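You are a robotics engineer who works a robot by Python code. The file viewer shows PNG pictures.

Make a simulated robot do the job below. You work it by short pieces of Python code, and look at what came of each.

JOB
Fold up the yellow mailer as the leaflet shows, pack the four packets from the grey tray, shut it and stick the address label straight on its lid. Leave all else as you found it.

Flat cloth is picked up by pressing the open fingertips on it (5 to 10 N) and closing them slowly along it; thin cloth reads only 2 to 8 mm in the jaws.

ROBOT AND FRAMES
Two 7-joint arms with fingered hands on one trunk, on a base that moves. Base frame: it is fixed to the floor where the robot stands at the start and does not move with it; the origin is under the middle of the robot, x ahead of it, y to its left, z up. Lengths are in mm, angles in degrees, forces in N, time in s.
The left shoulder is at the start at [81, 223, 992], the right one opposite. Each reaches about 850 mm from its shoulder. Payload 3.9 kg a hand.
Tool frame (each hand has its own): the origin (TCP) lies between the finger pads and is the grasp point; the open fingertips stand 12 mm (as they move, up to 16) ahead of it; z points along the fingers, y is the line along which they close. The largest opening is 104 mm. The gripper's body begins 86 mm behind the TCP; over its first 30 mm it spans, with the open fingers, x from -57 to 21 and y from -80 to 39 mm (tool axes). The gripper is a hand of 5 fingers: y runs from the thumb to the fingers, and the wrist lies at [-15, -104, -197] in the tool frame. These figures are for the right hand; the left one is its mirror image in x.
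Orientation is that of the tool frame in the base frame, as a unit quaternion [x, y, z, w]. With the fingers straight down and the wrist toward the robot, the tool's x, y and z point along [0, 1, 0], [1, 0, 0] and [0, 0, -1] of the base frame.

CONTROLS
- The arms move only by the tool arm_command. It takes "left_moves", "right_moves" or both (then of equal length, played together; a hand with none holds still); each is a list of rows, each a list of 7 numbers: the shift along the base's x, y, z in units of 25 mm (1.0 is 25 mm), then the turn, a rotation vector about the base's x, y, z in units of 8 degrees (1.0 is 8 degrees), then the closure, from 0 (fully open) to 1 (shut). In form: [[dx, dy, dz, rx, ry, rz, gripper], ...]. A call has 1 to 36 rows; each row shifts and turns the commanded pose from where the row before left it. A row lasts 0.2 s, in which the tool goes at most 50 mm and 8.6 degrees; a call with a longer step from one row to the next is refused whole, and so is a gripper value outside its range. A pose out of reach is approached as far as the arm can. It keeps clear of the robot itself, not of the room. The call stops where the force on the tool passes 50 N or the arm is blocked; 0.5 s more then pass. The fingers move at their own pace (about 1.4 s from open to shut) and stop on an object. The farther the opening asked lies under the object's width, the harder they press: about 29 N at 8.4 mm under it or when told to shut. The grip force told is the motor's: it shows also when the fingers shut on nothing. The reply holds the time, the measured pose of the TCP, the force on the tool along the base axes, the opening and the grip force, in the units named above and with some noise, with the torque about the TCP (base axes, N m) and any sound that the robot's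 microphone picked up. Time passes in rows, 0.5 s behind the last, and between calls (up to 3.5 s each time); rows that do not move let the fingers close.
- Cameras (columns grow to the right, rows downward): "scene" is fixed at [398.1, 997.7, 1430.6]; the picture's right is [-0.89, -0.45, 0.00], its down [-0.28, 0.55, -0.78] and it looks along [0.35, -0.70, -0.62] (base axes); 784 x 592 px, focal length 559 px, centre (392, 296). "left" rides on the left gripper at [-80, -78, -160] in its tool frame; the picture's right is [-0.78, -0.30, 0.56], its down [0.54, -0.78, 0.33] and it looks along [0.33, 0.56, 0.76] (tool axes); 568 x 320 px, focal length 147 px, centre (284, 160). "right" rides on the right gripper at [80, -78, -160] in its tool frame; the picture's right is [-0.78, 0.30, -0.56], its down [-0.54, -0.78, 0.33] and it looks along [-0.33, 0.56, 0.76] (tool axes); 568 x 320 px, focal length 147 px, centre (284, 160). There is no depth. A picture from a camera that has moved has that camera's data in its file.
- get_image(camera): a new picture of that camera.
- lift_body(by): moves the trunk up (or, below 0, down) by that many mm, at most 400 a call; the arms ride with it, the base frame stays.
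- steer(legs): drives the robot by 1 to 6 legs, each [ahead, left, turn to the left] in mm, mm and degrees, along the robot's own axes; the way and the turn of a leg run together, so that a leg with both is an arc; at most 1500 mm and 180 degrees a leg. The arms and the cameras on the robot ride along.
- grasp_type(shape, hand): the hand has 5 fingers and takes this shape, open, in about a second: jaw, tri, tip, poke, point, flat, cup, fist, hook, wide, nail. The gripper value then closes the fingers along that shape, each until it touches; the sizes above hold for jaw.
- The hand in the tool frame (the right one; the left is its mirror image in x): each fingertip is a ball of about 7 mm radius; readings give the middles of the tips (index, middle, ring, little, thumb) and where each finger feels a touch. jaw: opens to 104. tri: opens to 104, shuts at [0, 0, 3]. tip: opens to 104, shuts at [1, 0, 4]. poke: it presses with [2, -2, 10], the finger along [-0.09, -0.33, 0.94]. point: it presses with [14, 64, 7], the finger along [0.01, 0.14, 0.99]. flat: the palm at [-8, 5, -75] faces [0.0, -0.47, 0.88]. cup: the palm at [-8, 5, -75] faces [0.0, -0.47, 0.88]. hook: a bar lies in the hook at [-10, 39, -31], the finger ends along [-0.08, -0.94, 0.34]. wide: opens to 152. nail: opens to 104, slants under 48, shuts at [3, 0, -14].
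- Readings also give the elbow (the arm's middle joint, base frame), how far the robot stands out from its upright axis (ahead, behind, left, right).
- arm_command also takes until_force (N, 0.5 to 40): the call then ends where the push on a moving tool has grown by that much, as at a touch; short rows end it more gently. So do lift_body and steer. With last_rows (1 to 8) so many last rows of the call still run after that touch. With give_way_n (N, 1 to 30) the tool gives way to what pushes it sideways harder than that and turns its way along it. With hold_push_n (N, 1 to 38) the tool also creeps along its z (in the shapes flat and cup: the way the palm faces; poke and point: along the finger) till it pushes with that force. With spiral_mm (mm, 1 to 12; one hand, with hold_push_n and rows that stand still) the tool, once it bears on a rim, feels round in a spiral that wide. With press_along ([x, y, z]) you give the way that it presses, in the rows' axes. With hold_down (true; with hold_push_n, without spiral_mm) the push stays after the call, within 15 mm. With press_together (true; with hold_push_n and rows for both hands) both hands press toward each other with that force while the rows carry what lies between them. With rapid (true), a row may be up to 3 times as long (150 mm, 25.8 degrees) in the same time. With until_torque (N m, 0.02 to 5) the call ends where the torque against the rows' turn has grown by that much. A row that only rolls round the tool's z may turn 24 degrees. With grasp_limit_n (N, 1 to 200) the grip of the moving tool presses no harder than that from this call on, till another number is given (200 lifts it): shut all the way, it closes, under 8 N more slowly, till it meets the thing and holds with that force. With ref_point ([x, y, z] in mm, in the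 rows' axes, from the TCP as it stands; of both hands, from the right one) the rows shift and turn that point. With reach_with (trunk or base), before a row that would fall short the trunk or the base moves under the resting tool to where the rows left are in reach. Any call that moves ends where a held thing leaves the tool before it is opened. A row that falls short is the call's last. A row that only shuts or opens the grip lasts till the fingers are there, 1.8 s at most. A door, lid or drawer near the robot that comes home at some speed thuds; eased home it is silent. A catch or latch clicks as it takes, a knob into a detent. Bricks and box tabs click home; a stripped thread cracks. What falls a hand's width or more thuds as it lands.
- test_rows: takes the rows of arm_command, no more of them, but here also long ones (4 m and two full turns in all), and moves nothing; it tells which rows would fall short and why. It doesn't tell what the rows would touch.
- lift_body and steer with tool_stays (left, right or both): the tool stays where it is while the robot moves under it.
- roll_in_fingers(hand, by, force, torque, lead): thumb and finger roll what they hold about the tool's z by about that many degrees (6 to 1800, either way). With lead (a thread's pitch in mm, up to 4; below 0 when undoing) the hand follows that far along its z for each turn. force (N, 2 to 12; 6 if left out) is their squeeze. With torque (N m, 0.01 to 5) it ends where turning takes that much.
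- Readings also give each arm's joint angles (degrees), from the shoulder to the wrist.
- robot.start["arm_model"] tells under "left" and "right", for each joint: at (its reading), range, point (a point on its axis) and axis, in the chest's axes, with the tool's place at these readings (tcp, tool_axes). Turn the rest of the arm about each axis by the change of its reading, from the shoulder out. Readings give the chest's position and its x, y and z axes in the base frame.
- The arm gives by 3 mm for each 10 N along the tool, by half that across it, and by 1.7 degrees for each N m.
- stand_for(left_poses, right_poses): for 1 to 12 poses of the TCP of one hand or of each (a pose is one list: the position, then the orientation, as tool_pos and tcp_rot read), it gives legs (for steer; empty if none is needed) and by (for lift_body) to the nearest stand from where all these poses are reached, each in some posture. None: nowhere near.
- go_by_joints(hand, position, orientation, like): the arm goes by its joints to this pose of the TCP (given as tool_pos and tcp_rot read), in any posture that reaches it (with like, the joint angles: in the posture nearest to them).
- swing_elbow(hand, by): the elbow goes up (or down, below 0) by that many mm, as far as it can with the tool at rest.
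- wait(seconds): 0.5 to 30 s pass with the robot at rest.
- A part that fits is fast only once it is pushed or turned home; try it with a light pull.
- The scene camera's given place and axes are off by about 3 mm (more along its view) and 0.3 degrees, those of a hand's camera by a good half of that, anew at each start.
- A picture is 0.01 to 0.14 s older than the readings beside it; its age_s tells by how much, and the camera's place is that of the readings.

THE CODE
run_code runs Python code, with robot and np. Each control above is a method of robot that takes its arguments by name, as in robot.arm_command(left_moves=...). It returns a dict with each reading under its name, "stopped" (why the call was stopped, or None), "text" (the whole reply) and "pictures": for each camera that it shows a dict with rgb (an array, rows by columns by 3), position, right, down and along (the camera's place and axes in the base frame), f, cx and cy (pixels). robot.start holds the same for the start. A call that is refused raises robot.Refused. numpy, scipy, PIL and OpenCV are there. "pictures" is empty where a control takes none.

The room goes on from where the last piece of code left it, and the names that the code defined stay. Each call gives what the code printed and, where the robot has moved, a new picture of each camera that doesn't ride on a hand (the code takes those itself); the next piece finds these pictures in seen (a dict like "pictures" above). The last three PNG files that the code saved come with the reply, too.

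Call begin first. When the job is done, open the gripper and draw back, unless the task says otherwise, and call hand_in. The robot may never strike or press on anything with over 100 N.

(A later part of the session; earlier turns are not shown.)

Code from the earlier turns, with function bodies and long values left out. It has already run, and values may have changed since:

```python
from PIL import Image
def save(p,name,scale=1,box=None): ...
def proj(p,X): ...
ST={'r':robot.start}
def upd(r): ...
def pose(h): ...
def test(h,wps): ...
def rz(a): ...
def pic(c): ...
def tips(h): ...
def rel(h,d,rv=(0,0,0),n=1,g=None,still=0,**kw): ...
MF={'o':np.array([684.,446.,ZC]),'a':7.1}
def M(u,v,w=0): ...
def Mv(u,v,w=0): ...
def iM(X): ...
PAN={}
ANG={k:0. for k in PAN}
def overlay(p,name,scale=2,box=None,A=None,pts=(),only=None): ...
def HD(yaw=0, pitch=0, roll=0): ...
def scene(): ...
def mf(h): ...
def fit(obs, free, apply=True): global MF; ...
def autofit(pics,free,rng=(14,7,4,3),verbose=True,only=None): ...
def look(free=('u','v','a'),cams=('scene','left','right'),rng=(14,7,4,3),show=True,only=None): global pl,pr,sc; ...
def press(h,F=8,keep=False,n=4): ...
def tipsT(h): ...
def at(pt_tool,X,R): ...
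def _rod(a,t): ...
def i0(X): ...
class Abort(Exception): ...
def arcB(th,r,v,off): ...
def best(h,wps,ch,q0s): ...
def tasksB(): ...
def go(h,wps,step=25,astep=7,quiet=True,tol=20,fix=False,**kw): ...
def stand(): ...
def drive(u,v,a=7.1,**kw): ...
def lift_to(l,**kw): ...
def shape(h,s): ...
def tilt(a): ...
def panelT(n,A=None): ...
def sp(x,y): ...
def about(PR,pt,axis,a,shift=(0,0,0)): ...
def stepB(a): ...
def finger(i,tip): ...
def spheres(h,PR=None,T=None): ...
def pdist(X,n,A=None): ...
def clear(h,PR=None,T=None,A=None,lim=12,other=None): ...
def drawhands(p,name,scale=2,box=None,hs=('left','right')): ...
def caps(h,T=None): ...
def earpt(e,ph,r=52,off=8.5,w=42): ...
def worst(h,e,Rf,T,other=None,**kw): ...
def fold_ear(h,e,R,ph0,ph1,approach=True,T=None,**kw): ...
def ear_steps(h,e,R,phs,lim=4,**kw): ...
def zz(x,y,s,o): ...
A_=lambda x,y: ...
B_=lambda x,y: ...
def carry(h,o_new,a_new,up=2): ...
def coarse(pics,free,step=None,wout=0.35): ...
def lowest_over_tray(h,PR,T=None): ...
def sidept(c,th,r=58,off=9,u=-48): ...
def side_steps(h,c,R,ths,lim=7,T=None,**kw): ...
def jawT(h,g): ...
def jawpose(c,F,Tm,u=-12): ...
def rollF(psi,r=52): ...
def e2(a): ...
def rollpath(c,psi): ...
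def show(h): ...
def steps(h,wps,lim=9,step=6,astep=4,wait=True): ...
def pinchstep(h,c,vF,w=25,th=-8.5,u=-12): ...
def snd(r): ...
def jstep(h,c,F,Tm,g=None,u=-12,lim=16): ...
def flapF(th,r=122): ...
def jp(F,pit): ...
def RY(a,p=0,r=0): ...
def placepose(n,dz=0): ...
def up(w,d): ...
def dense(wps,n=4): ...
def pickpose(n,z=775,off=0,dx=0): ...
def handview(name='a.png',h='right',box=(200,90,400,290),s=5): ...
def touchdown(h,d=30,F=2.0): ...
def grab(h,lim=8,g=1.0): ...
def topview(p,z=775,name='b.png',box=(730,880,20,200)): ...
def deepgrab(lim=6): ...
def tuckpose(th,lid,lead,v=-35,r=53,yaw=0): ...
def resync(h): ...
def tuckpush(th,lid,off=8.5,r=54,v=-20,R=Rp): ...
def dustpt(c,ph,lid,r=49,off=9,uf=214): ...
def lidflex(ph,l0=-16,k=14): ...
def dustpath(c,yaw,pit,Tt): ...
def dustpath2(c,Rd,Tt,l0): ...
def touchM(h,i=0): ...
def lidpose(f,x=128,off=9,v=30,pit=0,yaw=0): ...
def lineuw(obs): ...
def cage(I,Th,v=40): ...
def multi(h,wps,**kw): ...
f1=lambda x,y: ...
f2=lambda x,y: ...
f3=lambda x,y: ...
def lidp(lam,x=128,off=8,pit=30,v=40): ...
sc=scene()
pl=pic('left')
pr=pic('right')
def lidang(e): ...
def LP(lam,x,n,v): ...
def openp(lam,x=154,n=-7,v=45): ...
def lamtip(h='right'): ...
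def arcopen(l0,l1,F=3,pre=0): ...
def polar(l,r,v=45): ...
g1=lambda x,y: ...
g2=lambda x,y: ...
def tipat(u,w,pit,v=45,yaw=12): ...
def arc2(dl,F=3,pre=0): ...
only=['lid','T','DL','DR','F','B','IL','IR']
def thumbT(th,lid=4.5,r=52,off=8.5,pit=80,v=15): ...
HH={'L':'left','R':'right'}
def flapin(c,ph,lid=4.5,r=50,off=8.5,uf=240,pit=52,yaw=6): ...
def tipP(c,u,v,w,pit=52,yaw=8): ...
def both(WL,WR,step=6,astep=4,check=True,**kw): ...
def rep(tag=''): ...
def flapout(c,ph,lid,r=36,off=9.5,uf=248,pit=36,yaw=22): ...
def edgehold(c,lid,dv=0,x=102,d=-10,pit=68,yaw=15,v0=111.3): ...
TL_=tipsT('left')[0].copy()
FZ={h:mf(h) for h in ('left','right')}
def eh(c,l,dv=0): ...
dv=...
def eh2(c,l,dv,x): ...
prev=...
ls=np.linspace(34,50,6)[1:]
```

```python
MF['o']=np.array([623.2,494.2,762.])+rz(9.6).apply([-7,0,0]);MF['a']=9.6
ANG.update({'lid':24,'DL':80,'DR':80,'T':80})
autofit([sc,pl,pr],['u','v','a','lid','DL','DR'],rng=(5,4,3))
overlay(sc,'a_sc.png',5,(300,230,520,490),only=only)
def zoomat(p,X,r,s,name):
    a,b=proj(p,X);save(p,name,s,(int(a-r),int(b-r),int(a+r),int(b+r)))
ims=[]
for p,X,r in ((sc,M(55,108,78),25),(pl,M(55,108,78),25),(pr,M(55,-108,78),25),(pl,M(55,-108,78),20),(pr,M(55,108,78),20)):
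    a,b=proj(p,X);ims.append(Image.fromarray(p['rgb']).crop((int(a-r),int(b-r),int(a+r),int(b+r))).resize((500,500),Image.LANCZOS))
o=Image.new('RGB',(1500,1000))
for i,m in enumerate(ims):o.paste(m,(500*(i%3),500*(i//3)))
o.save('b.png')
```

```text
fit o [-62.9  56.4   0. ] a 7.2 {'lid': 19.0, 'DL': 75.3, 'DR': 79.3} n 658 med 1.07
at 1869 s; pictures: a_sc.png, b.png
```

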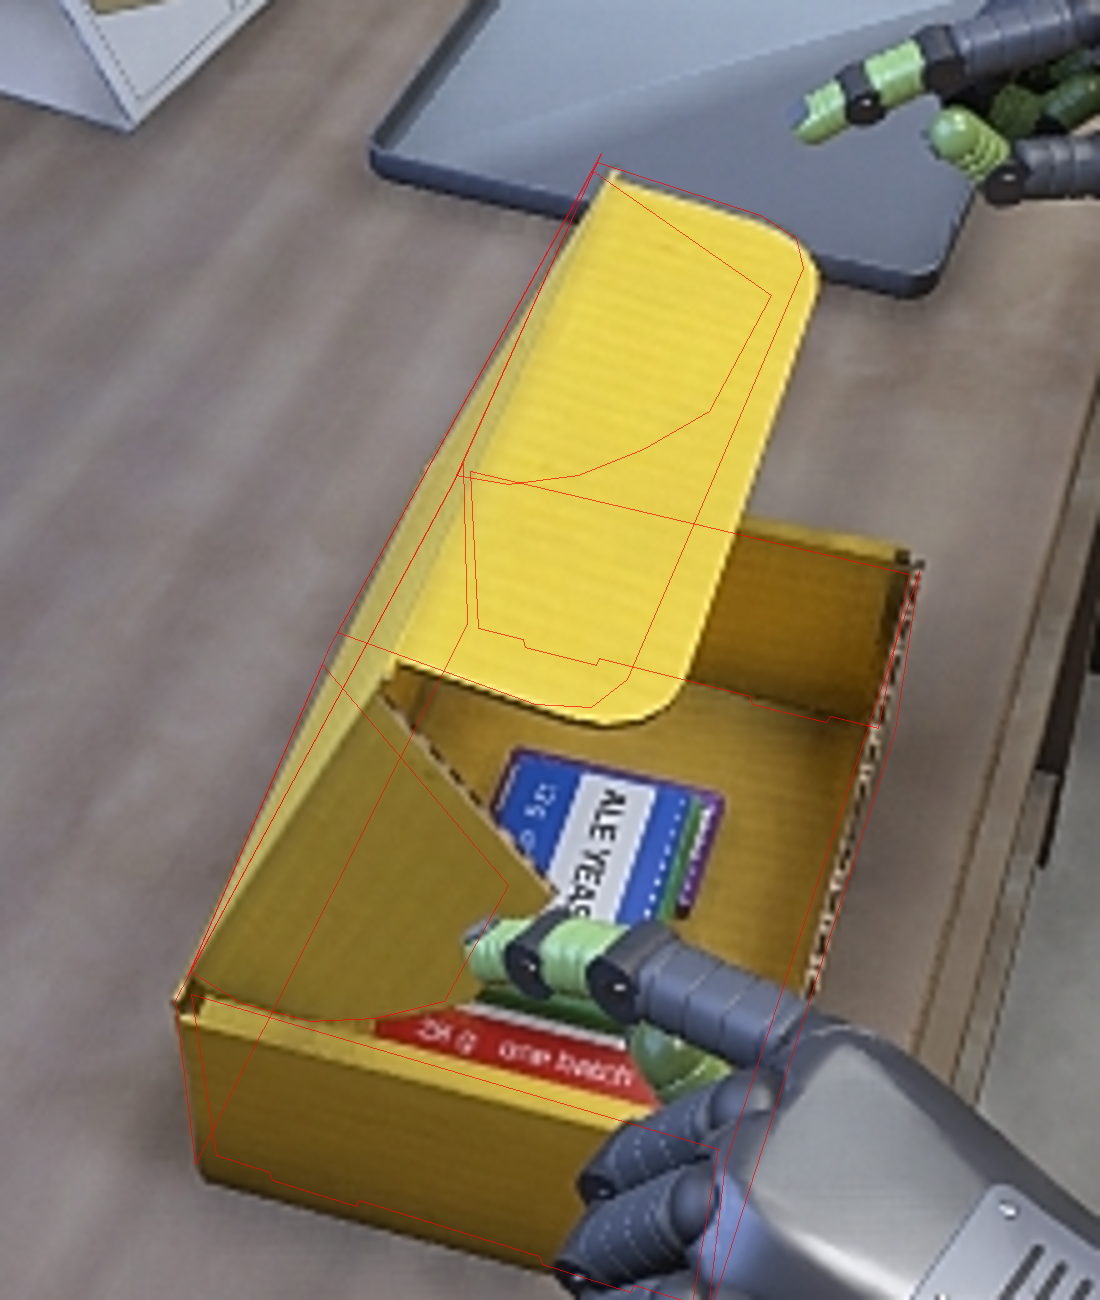

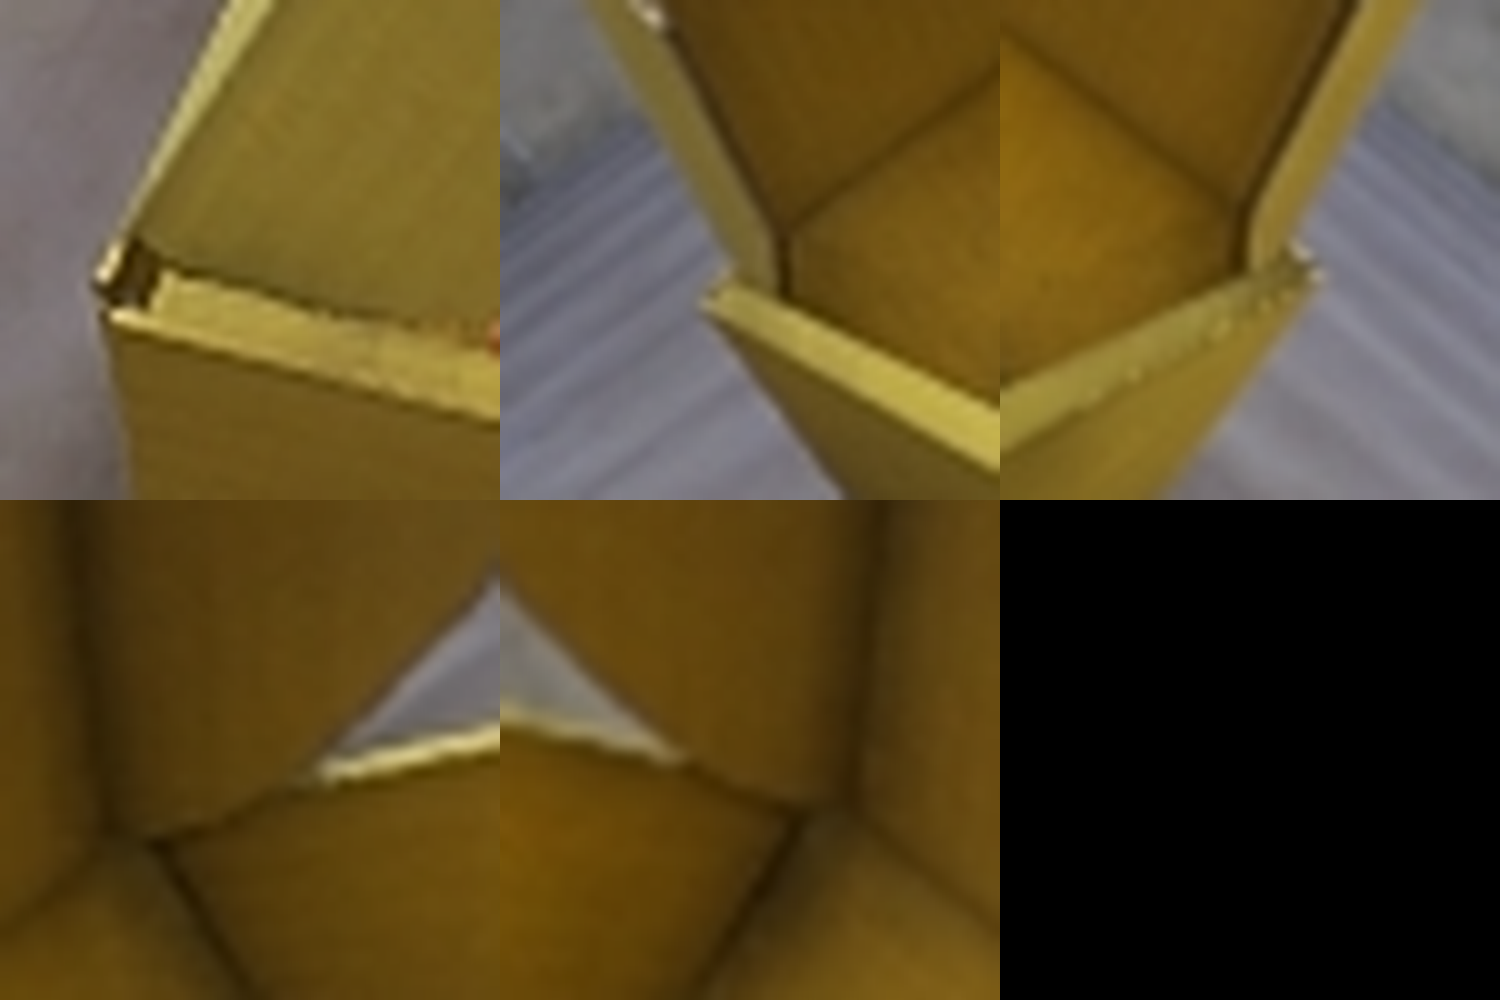

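```python
for k in ['base','F','SL','PL']: print(k,PAN[k][3].tolist())
s1=lambda x,y:(300+x/5,230+y/5);s2=lambda x,y:(200+x/4,40+y/4);s3=lambda x,y:(70+x/4,40+y/4)
MF['o']=np.array([623.2,494.2,762.])+rz(9.6).apply([-7,0,0]);MF['a']=9.6
ANG.update({'lid':24,'DL':80,'DR':80,'T':80})
obs=[(sc,'lid',291,105.5,*s1(392,665)),(sc,'lid',291,-105.5,*s1(613,174)),(sc,'base',74,117.5,*s1(204,1178)),(pl,'base',-75,117.5,*s2(794,793)),(pr,'base',-75,-117.5,*s3(418,772)),(pl,'lid',291,105.5,*s2(408,322)),(pr,'lid',291,-105.5,*s3(786,312)),(pl,'base',74,117.5,*s2(574,632)),(pr,'base',74,-117.5,*s3(622,632))]
fit(obs,['u','v','a','lid']);print(MF,i0(MF['o']))
overlay(sc,'a_sc.png',5,(300,230,520,490),only=only);overlay(pl,'a_pl.png',4,(200,40,500,290),only=only);overlay(pr,'a_pr.png',4,(70,40,370,290),only=only)
```

```text
base [[-74.0, -117.5, 0.0], [74.0, -117.5, 0.0], [74.0, 117.5, 0.0], [-74.0, 117.5, 0.0]]
F [[-74.0, -114.0, 0.0], [-145.5, -114.0, 0.0], [-145.5, 114.0, 0.0], [-74.0, 114.0, 0.0]]
SL [[-75.0, 117.5, 0.0], [-75.0, 189.5, 0.0], [75.0, 189.5, 0.0], [75.0, 117.5, 0.0]]
PL [[-72.0, 189.5, 0.0], [-72.0, 196.0, 0.0], [72.0, 196.0, 0.0], [72.0, 189.5, 0.0]]
fit {'u': 0.6, 'v': 1.6, 'a': 0.5, 'lid': 23.6} res [-0.   1.8  0.5 -1.  -0.2  2.1 -0.2 -1.2 -0.1  1.8 -0.7 -1.5  0.9 -0.2 -0.2 -0.4  0.5 -2.1]
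{'o': array([616.6, 494.7, 762. ]), 'a': np.float64(10.13003029625408)} [-61.9  55.7   0. ]
at 1869 s; pictures: a_sc.png, a_pl.png, a_pr.png
```

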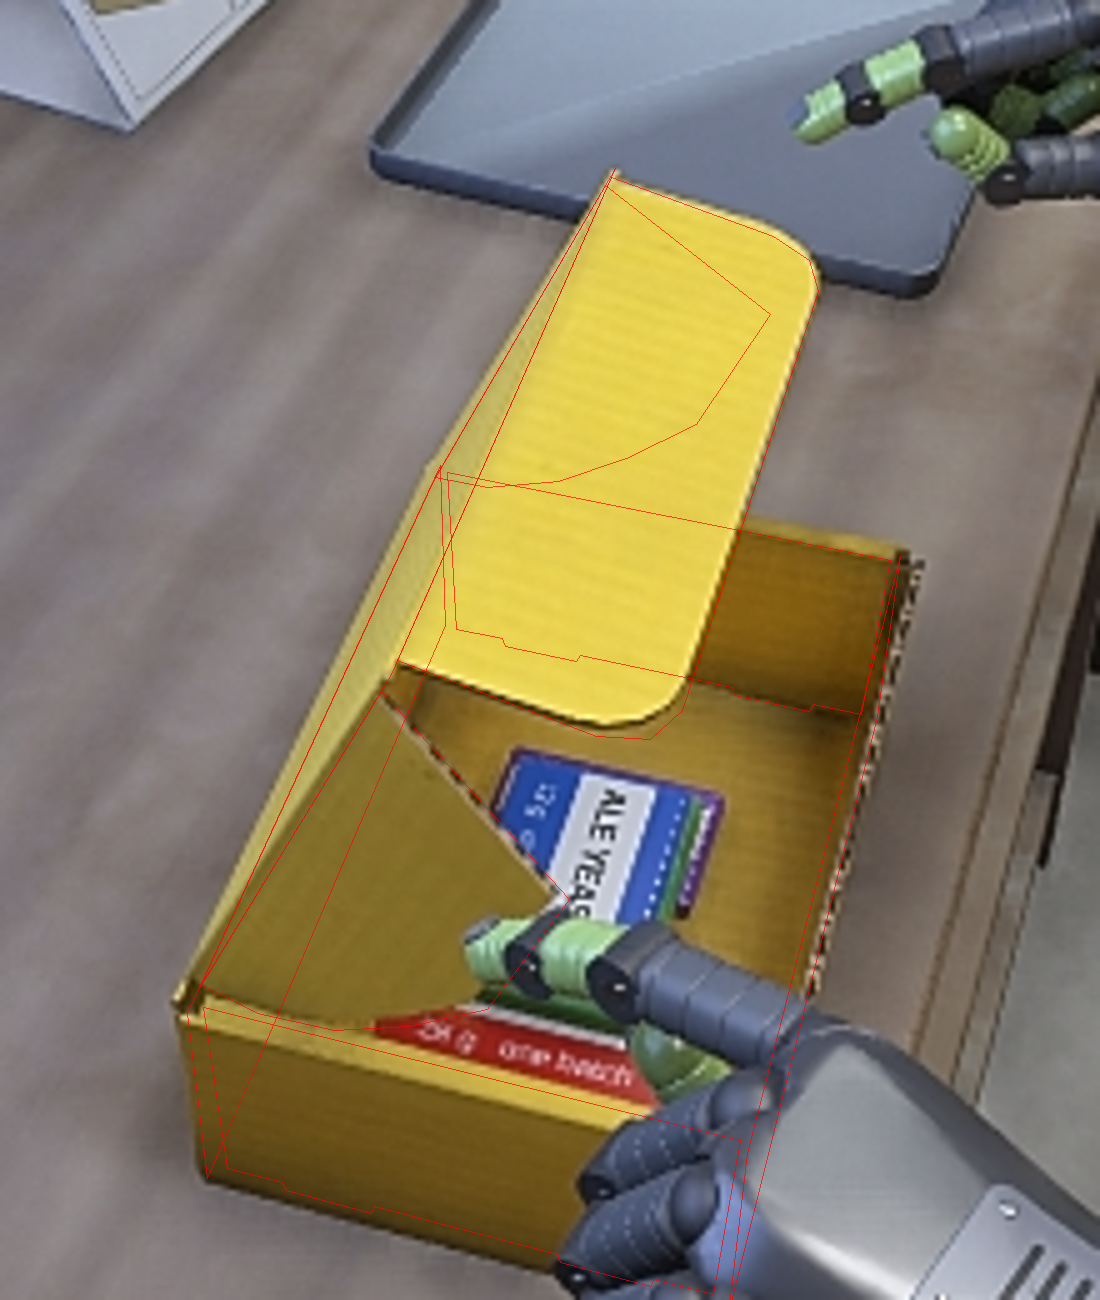

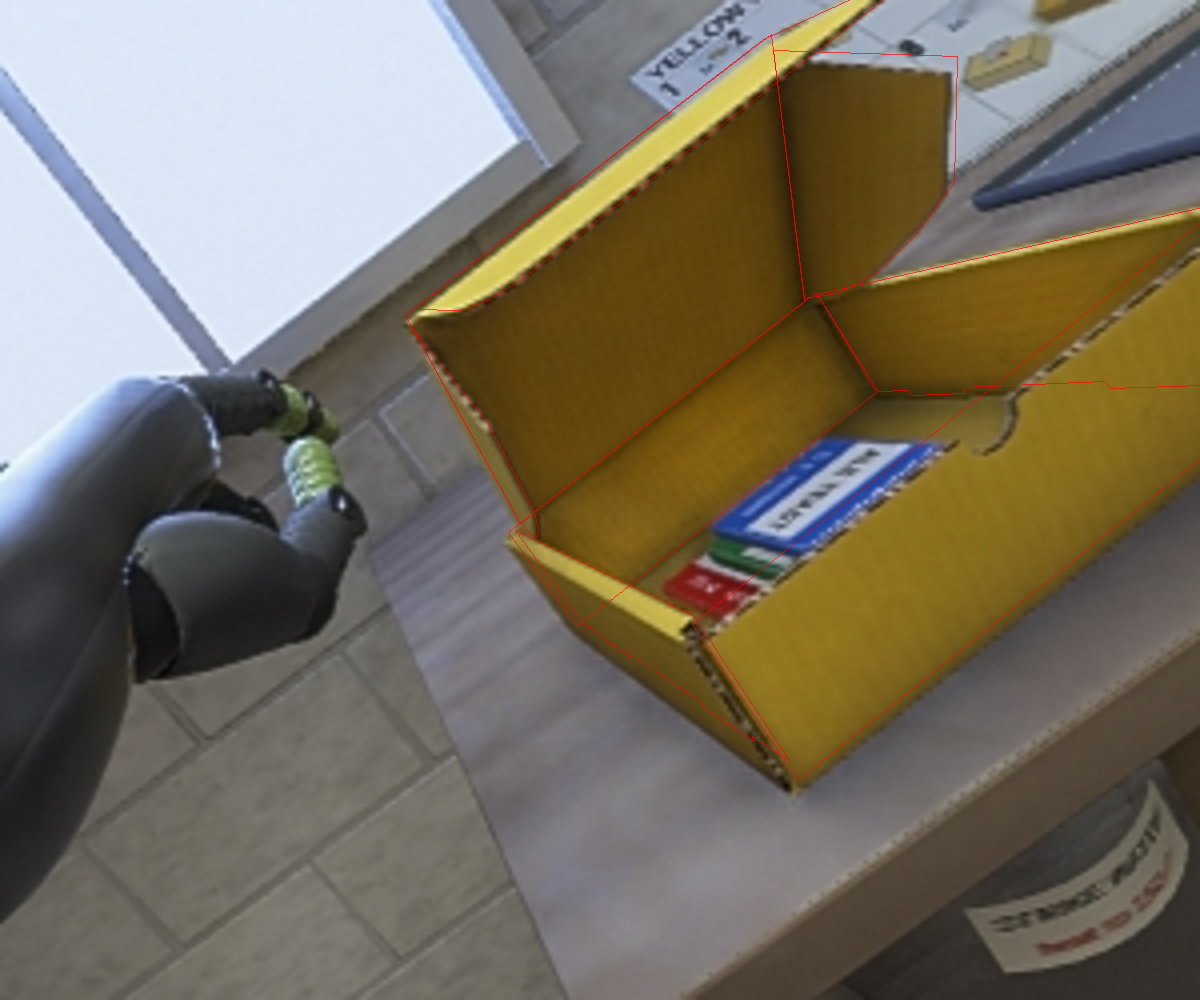

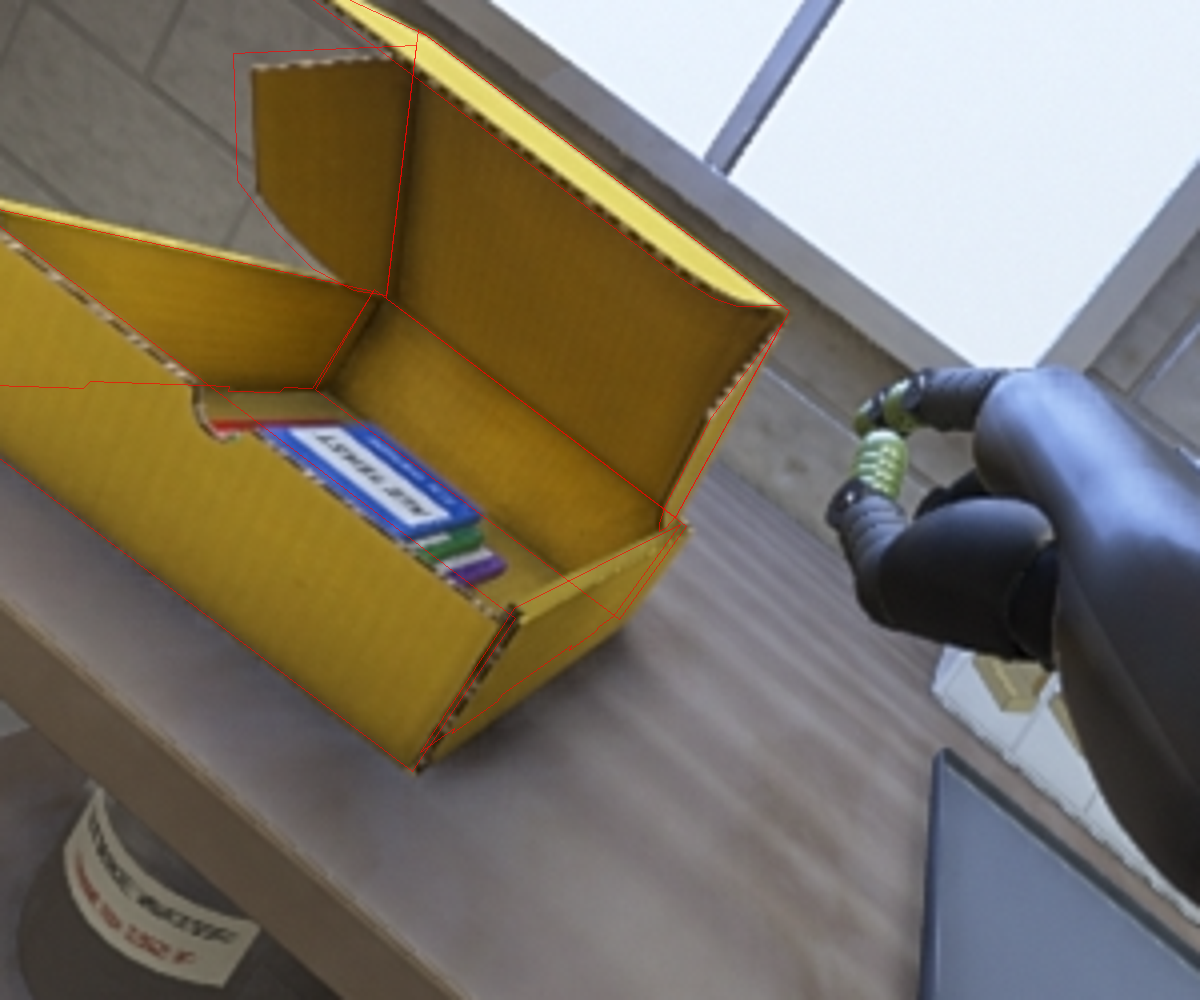

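```python
ANG.update({'DL':83,'DR':82})
Wp={c:[tipP(c,-105,140,150,32,18),tipP(c,-105,102,45,32,18)] for c in 'LR'}
for c in 'LR': print(test(HH[c],Wp[c])[:200],clear(HH[c],Wp[c][1],tipsT(HH[c]),lim=25))
both(Wp['L'],Wp['R'],step=15);upd(robot.wait(seconds=1));FZ={h:mf(h) for h in ('left','right')};rep()
both(*[[tipP(c,-54,102,45,32,18)] for c in 'LR'],step=3);upd(robot.wait(seconds=1));rep()
both(*[[tipP(c,-75,102,50,32,18),tipP(c,-75,130,130,35,18),tipP(c,-30,165,190,45,20)] for c in 'LR'],step=12);upd(robot.wait(seconds=1))
MF['o']=MF['o']+rz(MF['a']).apply([30,0,0])
look(None,show=False)
overlay(sc,'a_sc.png',5,(280,230,500,490),only=only);overlay(pl,'a_pl.png',4,(200,40,500,290),only=only);overlay(pr,'a_pr.png',4,(70,40,370,290),only=only)
```

```text
every row is in reach
left fingertips at the last pose, as now bent (base frame): [[496.0, 577.0, 807.0], [410.0, 613.0, 819.0], [409.0, 628.0, 822.0], [407.0, 640.0, 826.0], [455.0, 578.0, 813.0]] {'F:t0': 21, 'eFL:t0': 24}
every row is in reach
right fingertips at the last pose, as now bent (base frame): [[532.0, 374.0, 805.0], [464.0, 311.0, 817.0], [466.0, 295.0, 820.0], [470.0, 284.0, 824.0], [494.0, 358.0, 811.0]] {'F:t0': 22}
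 ([-105.7, 100.2, 46.4], [0.0, 0.0, 0.0], []) ([-104.5, -103.6, 41.8], [0.0, 0.0, 0.0], [])
 ([-50.9, 103.8, 46.4], [-0.3, -0.2, 0.2], []) ([-55.2, -99.9, 43.3], [-0.3, -0.1, -0.0], [])
at 1884 s; pictures: scene, a_sc.png, a_pl.png, a_pr.png
```

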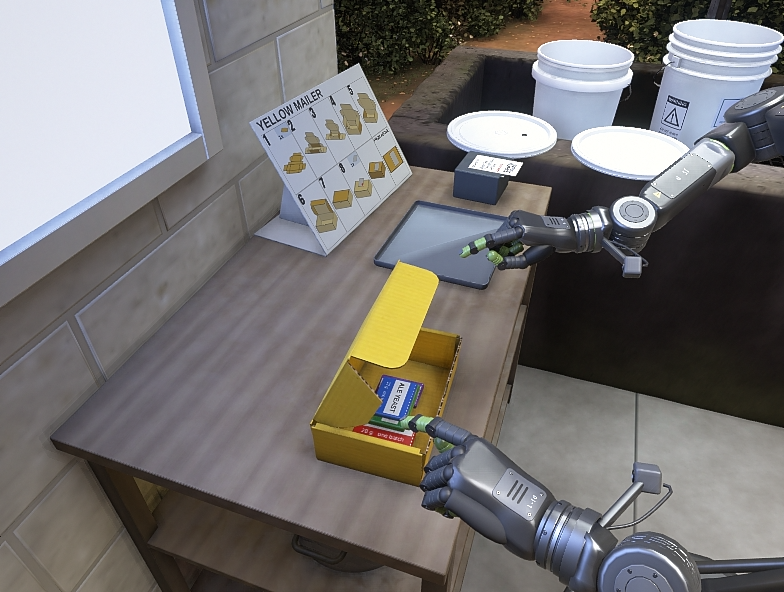

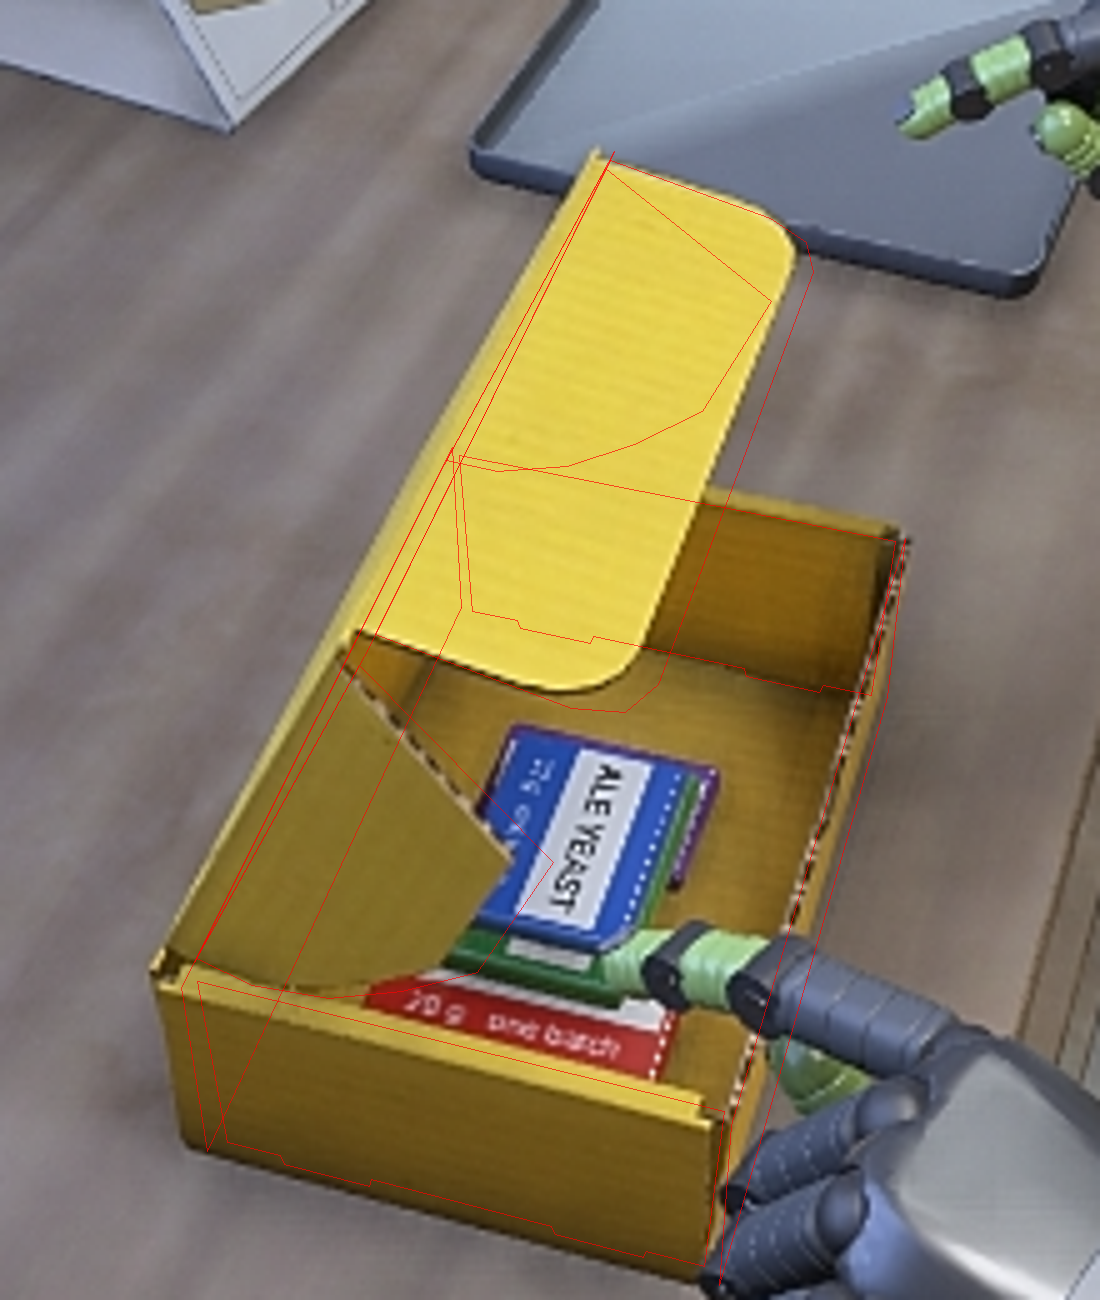

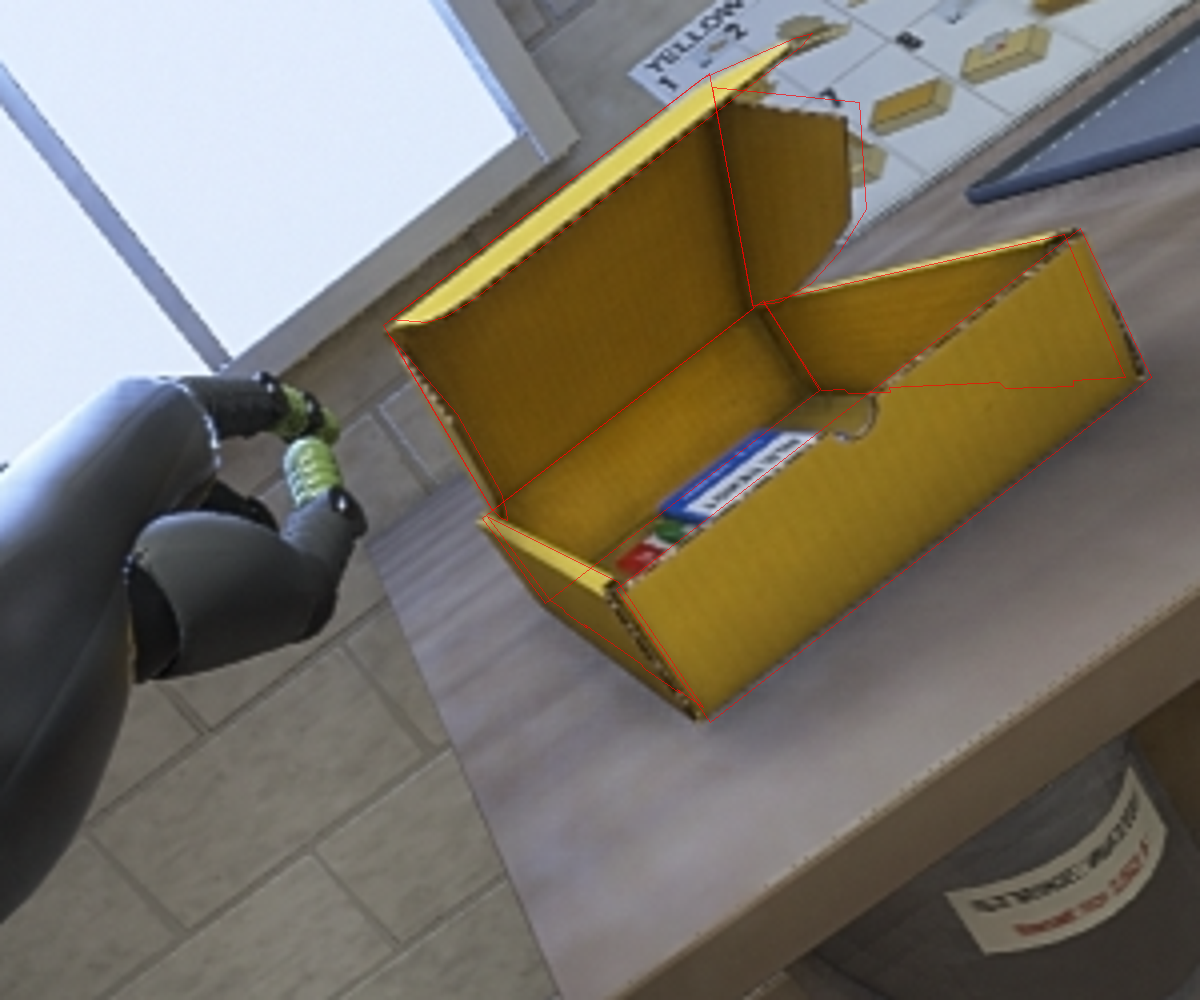

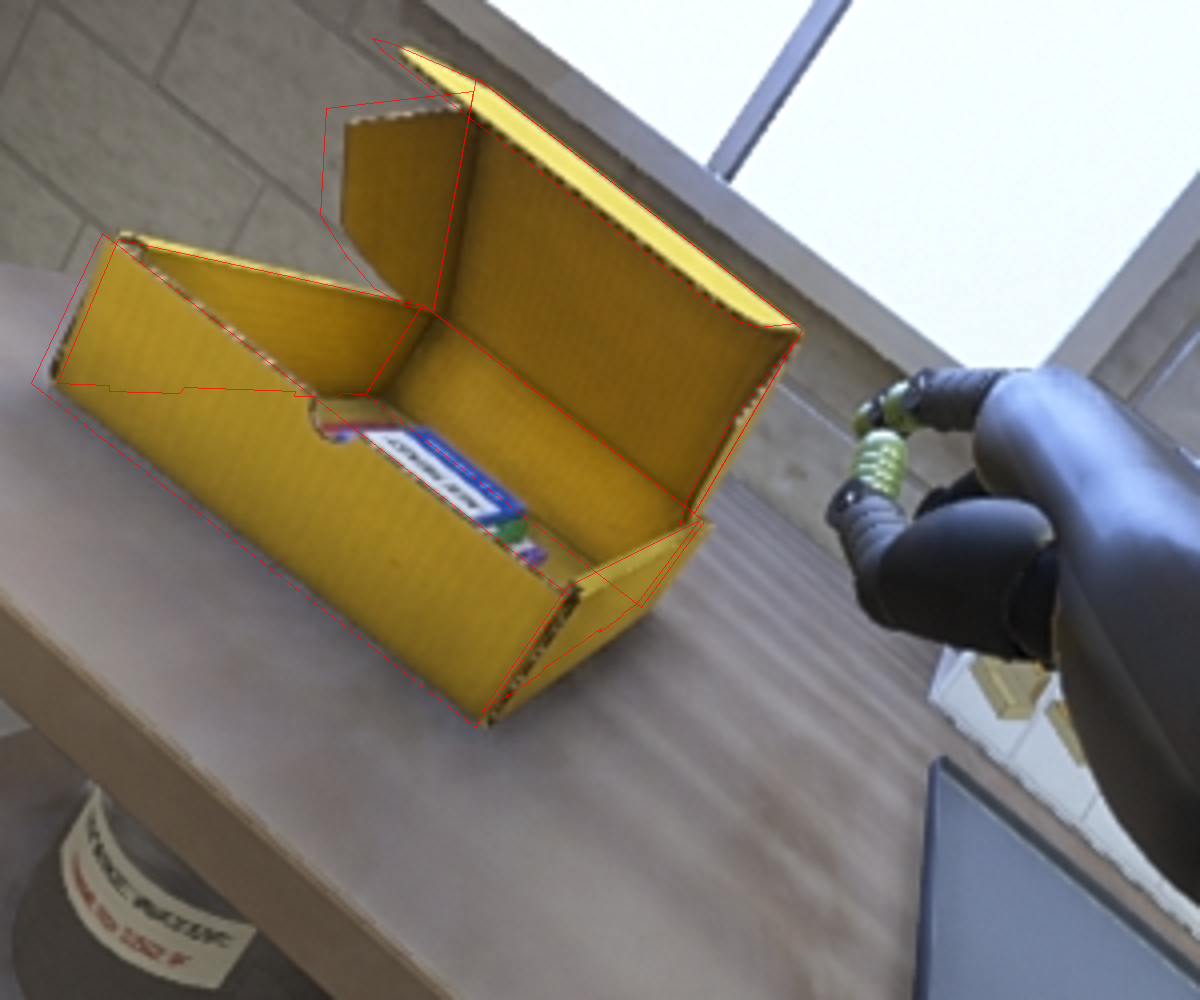

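```python
s1=lambda x,y:(280+x/5,230+y/5)
obs=[(sc,'lid',291,105.5,*s1(350,630)),(sc,'lid',291,-105.5,*s1(598,153)),(sc,'base',74,117.5,*s1(184,1144)),(pl,'base',-75,117.5,*s2(699,719)),(pr,'base',-75,-117.5,*s3(487,724)),(pl,'lid',291,105.5,*s2(388,328)),(pr,'lid',291,-105.5,*s3(799,330)),(pl,'base',-75,-117.5,*s2(1142,379)),(pr,'base',-75,117.5,*s3(51,378))]
fit(obs,['u','v','a','lid']);print(MF,i0(MF['o']))
Rhl=HD(-85,8)
W=[tipP('L',-70,165,170,25,55),at(TL_,M(-55,122,120),Rhl),at(TL_,M(-55,115.5,88),Rhl)]
print(test('left',W)[:300])
for w in dense([pose('left')]+W,3): print(clear('left',w,tipsT('left'),lim=15),end=' ')
go('left',W,step=15,fix=True);show('left')
pl=pic('left');sc=scene()
overlay(sc,'a_sc.png',5,(280,230,500,490),only=['PL','SL','F'],pts=[M(-55,115.5,72)]);overlay(pl,'a_pl.png',6,(220,60,380,220),only=['PL','SL','F'],pts=[M(-55,115.5,72)])
```

```text
fit {'u': 6.5, 'v': -1.1, 'a': -0.5, 'lid': 24.2} res [-0.5  2.2  0.9 -0.8 -0.7  1.3 -1.5 -0.1  1.1  1.  -0.8 -0.4  1.5  0.7  0.2 -1.6 -0.6  0.4]
{'o': array([652.7, 500. , 762. ]), 'a': np.float64(9.647243672476087)} [-25.4  56.4   0. ]
every row is in reach
left fingertips at the last pose, as now bent (base frame): [[579.0, 606.0, 853.0], [583.0, 688.0, 900.0], [597.0, 693.0, 904.0], [608.0, 698.0, 909.0], [566.0, 639.0, 875.0]]
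{} {} {} {} {} {} {} {} {'PL:t0': 8, 'SL:t0': 9, 'IL:t0': 9, 'eFL:t0': 13} idx [-54. 114.  91.] ring [-22. 198. 142.] th [-61. 150. 113.] F [-0.7 -0.1  0. ] touch [] []
at 1890 s; pictures: scene, a_sc.png, a_pl.png
```

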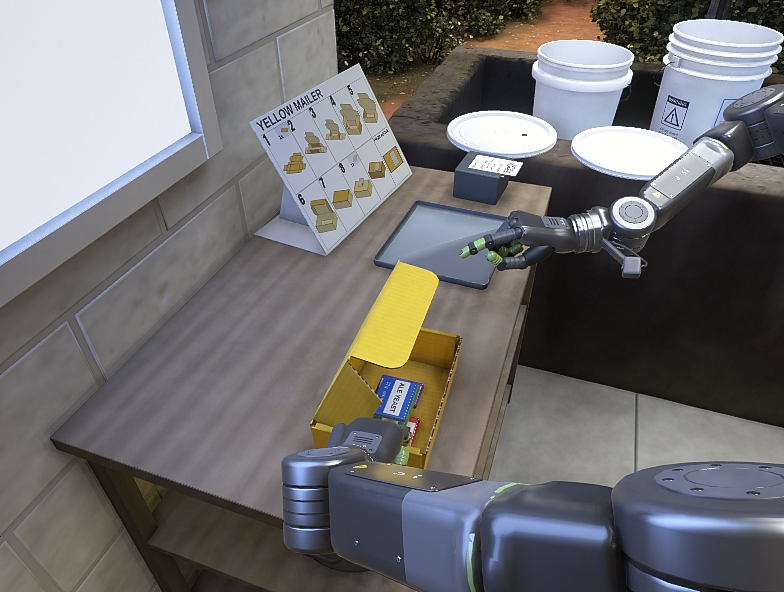

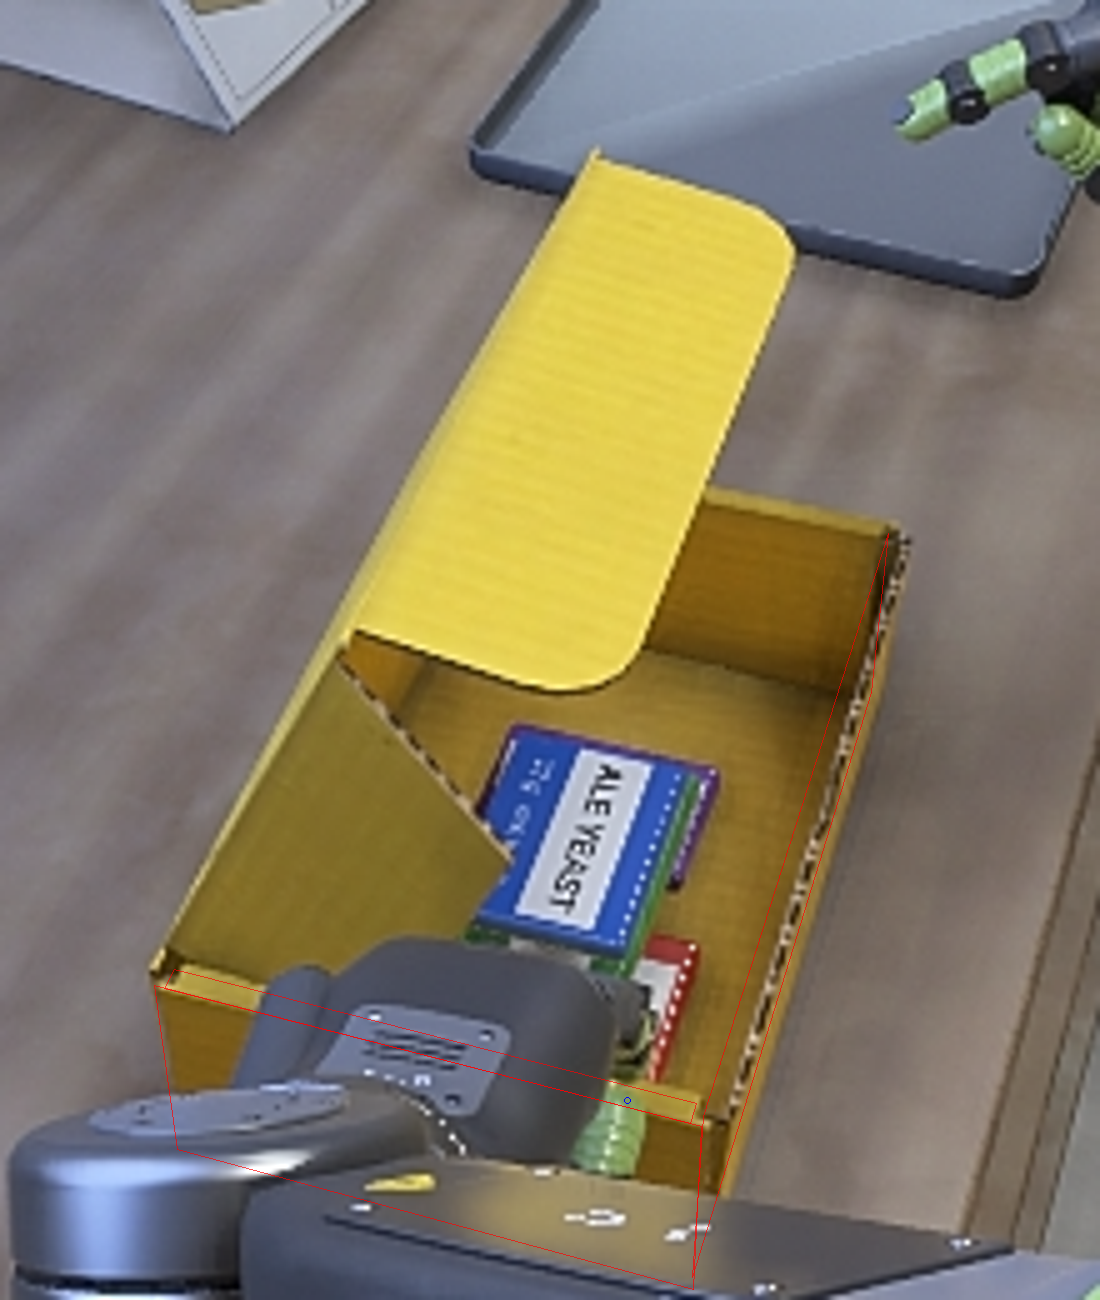

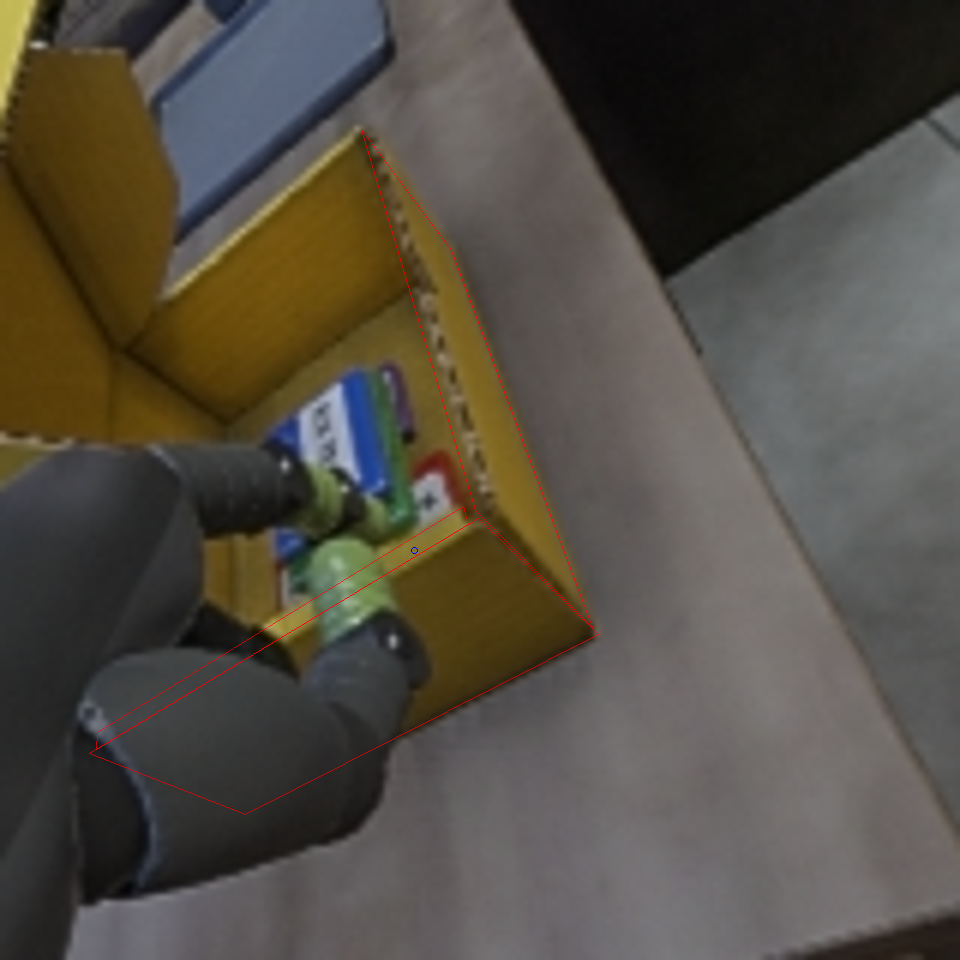

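```python
print(ST['r']['left_joint angles'])
go('left',[at(TL_,M(-55,116,84),Rhl)],step=4,fix=True);show('left')
press('left',12,keep=True,n=8)
shape('right','tip');rel('right',(0,0,0),g=0.3,still=4);Tp=tipsT('right');print(Tp[[0,4]])
TI=Tp[0].copy()
def lp(lam,x=130,off=8.5,pit=None,v=25):
    pit=np.interp(lam,[25,66],[25,-2]) if pit is None else pit
    return at(TI,LP(lam,x,off,v),HD(0,pit))
W=[up(lp(72,off=14),45),lp(68,off=12)]+[lp(l) for l in (66,55,45,37)]
print(test('right',W)[:200])
for l,w in zip((66,66,66,55,45,37),W): print(l,iM(w[0]+w[1].apply(Tp[[0,4]])).round().tolist(),clear('right',w,Tp,{'lid':91-l},lim=10,other=spheres('left')))
```

```text
[97.7, 29.6, -137.6, 65.3, -2.1, 45.4, 78.1]
idx [-55. 116.  85.] ring [-23. 199. 136.] th [-62. 151. 107.] F [-0.2  0.1 -0.2] touch [] [] 
left tip [-53.4 113.7  77. ] tcp [-44.8 178.6  65.4] F [-0.3  2.   8.1] touch [[-13.7, 64.8, 2.5], None, None, None, None] stop  {}
[[ -0.5  42.9   4.1]
 [ -0.5 -44.8   3.1]]
every row is in reach
right fingertips at the last pose, as now bent (base frame): [[623.0, 521.0, 921.0], [566.0, 502.0, 956.0], [563.0, 486.0, 963.0], [562.0, 474.0, 969.0], [541.0, 507.0, 896.0]]
66 [[48.0, 25.0, 246.0], [-39.0, 25.0, 250.0]] {'hands:t4/palm': 151}
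66 [[37.0, 25.0, 198.0], [-50.0, 25.0, 202.0]] {'T:t4': 3, 'lid:t0': 7, 'hands:t4/f0': 119}
66 [[30.0, 25.0, 195.0], [-58.0, 25.0, 199.0]] {'lid:t0': -1, 'T:t4': 4, 'T:t0': 7, 'hands:t4/f0': 118}
55 [[7.0, 25.0, 184.0], [-80.0, 25.0, 177.0]] {'lid:t0': -1, 'T:t0': 8, 'T:t4': 9, 'hands:t4/f0': 109}
45 [[-11.0, 25.0, 171.0], [-97.0, 25.0, 154.0]] {'lid:t0': 0, 'T:t0': 8, 'hands:t4/f0': 104}
37 [[-24.0, 25.0, 158.0], [-108.0, 25.0, 133.0]] {'lid:t0': 0, 'T:t0': 9, 'hands:t4/f0': 100}
at 1898 s; pictures: scene
```

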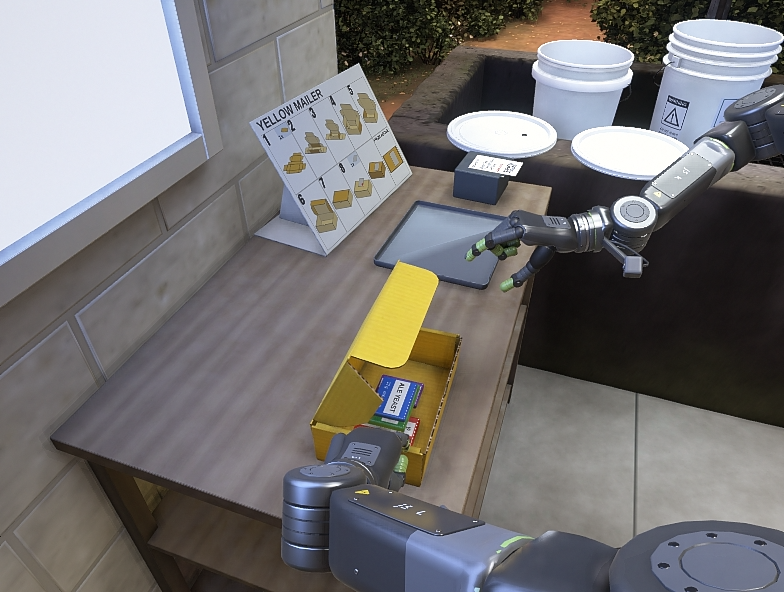

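```python
P_,R_=pose('right')
go('right',[(P_+Mv(0,20,70),HD(5,25)),up(lp(72,off=14),50),lp(70,off=12)],step=15,fix=True)
upd(robot.wait(seconds=2));F0=mf('right')
for l in (64,57,50,43,37):
    go('right',[lp(l)],step=3,astep=2);upd(robot.wait(seconds=2));print(l,iM(tips('right')[0]).round(1),(mf('right')-F0).round(2),touchM('right'),mf('left').round(1))
    if np.linalg.norm(mf('right')-F0)>4: break
ANG.update({'lid':91-l,'DL':88,'DR':88})
look(None,show=False)
overlay(sc,'a_sc.png',5,(300,250,520,490),only=only);overlay(pl,'a_pl.png',5,(190,20,390,220),only=only);overlay(pr,'a_pr.png',5,(170,110,390,300),only=only)
```

```text
64 [ 25.5  25.8 192.2] [ 2.4 -1.2  1.8] [ 19.   24.9 189.3] [-0.8  0.5 12.5]
57 [ 11.7  26.3 186.6] [ 3.6 -3.9  4.3] [  7.2  25.8 184.9] [-0.9  1.  12.1]
at 1914 s; pictures: scene, a_sc.png, a_pl.png, a_pr.png
```

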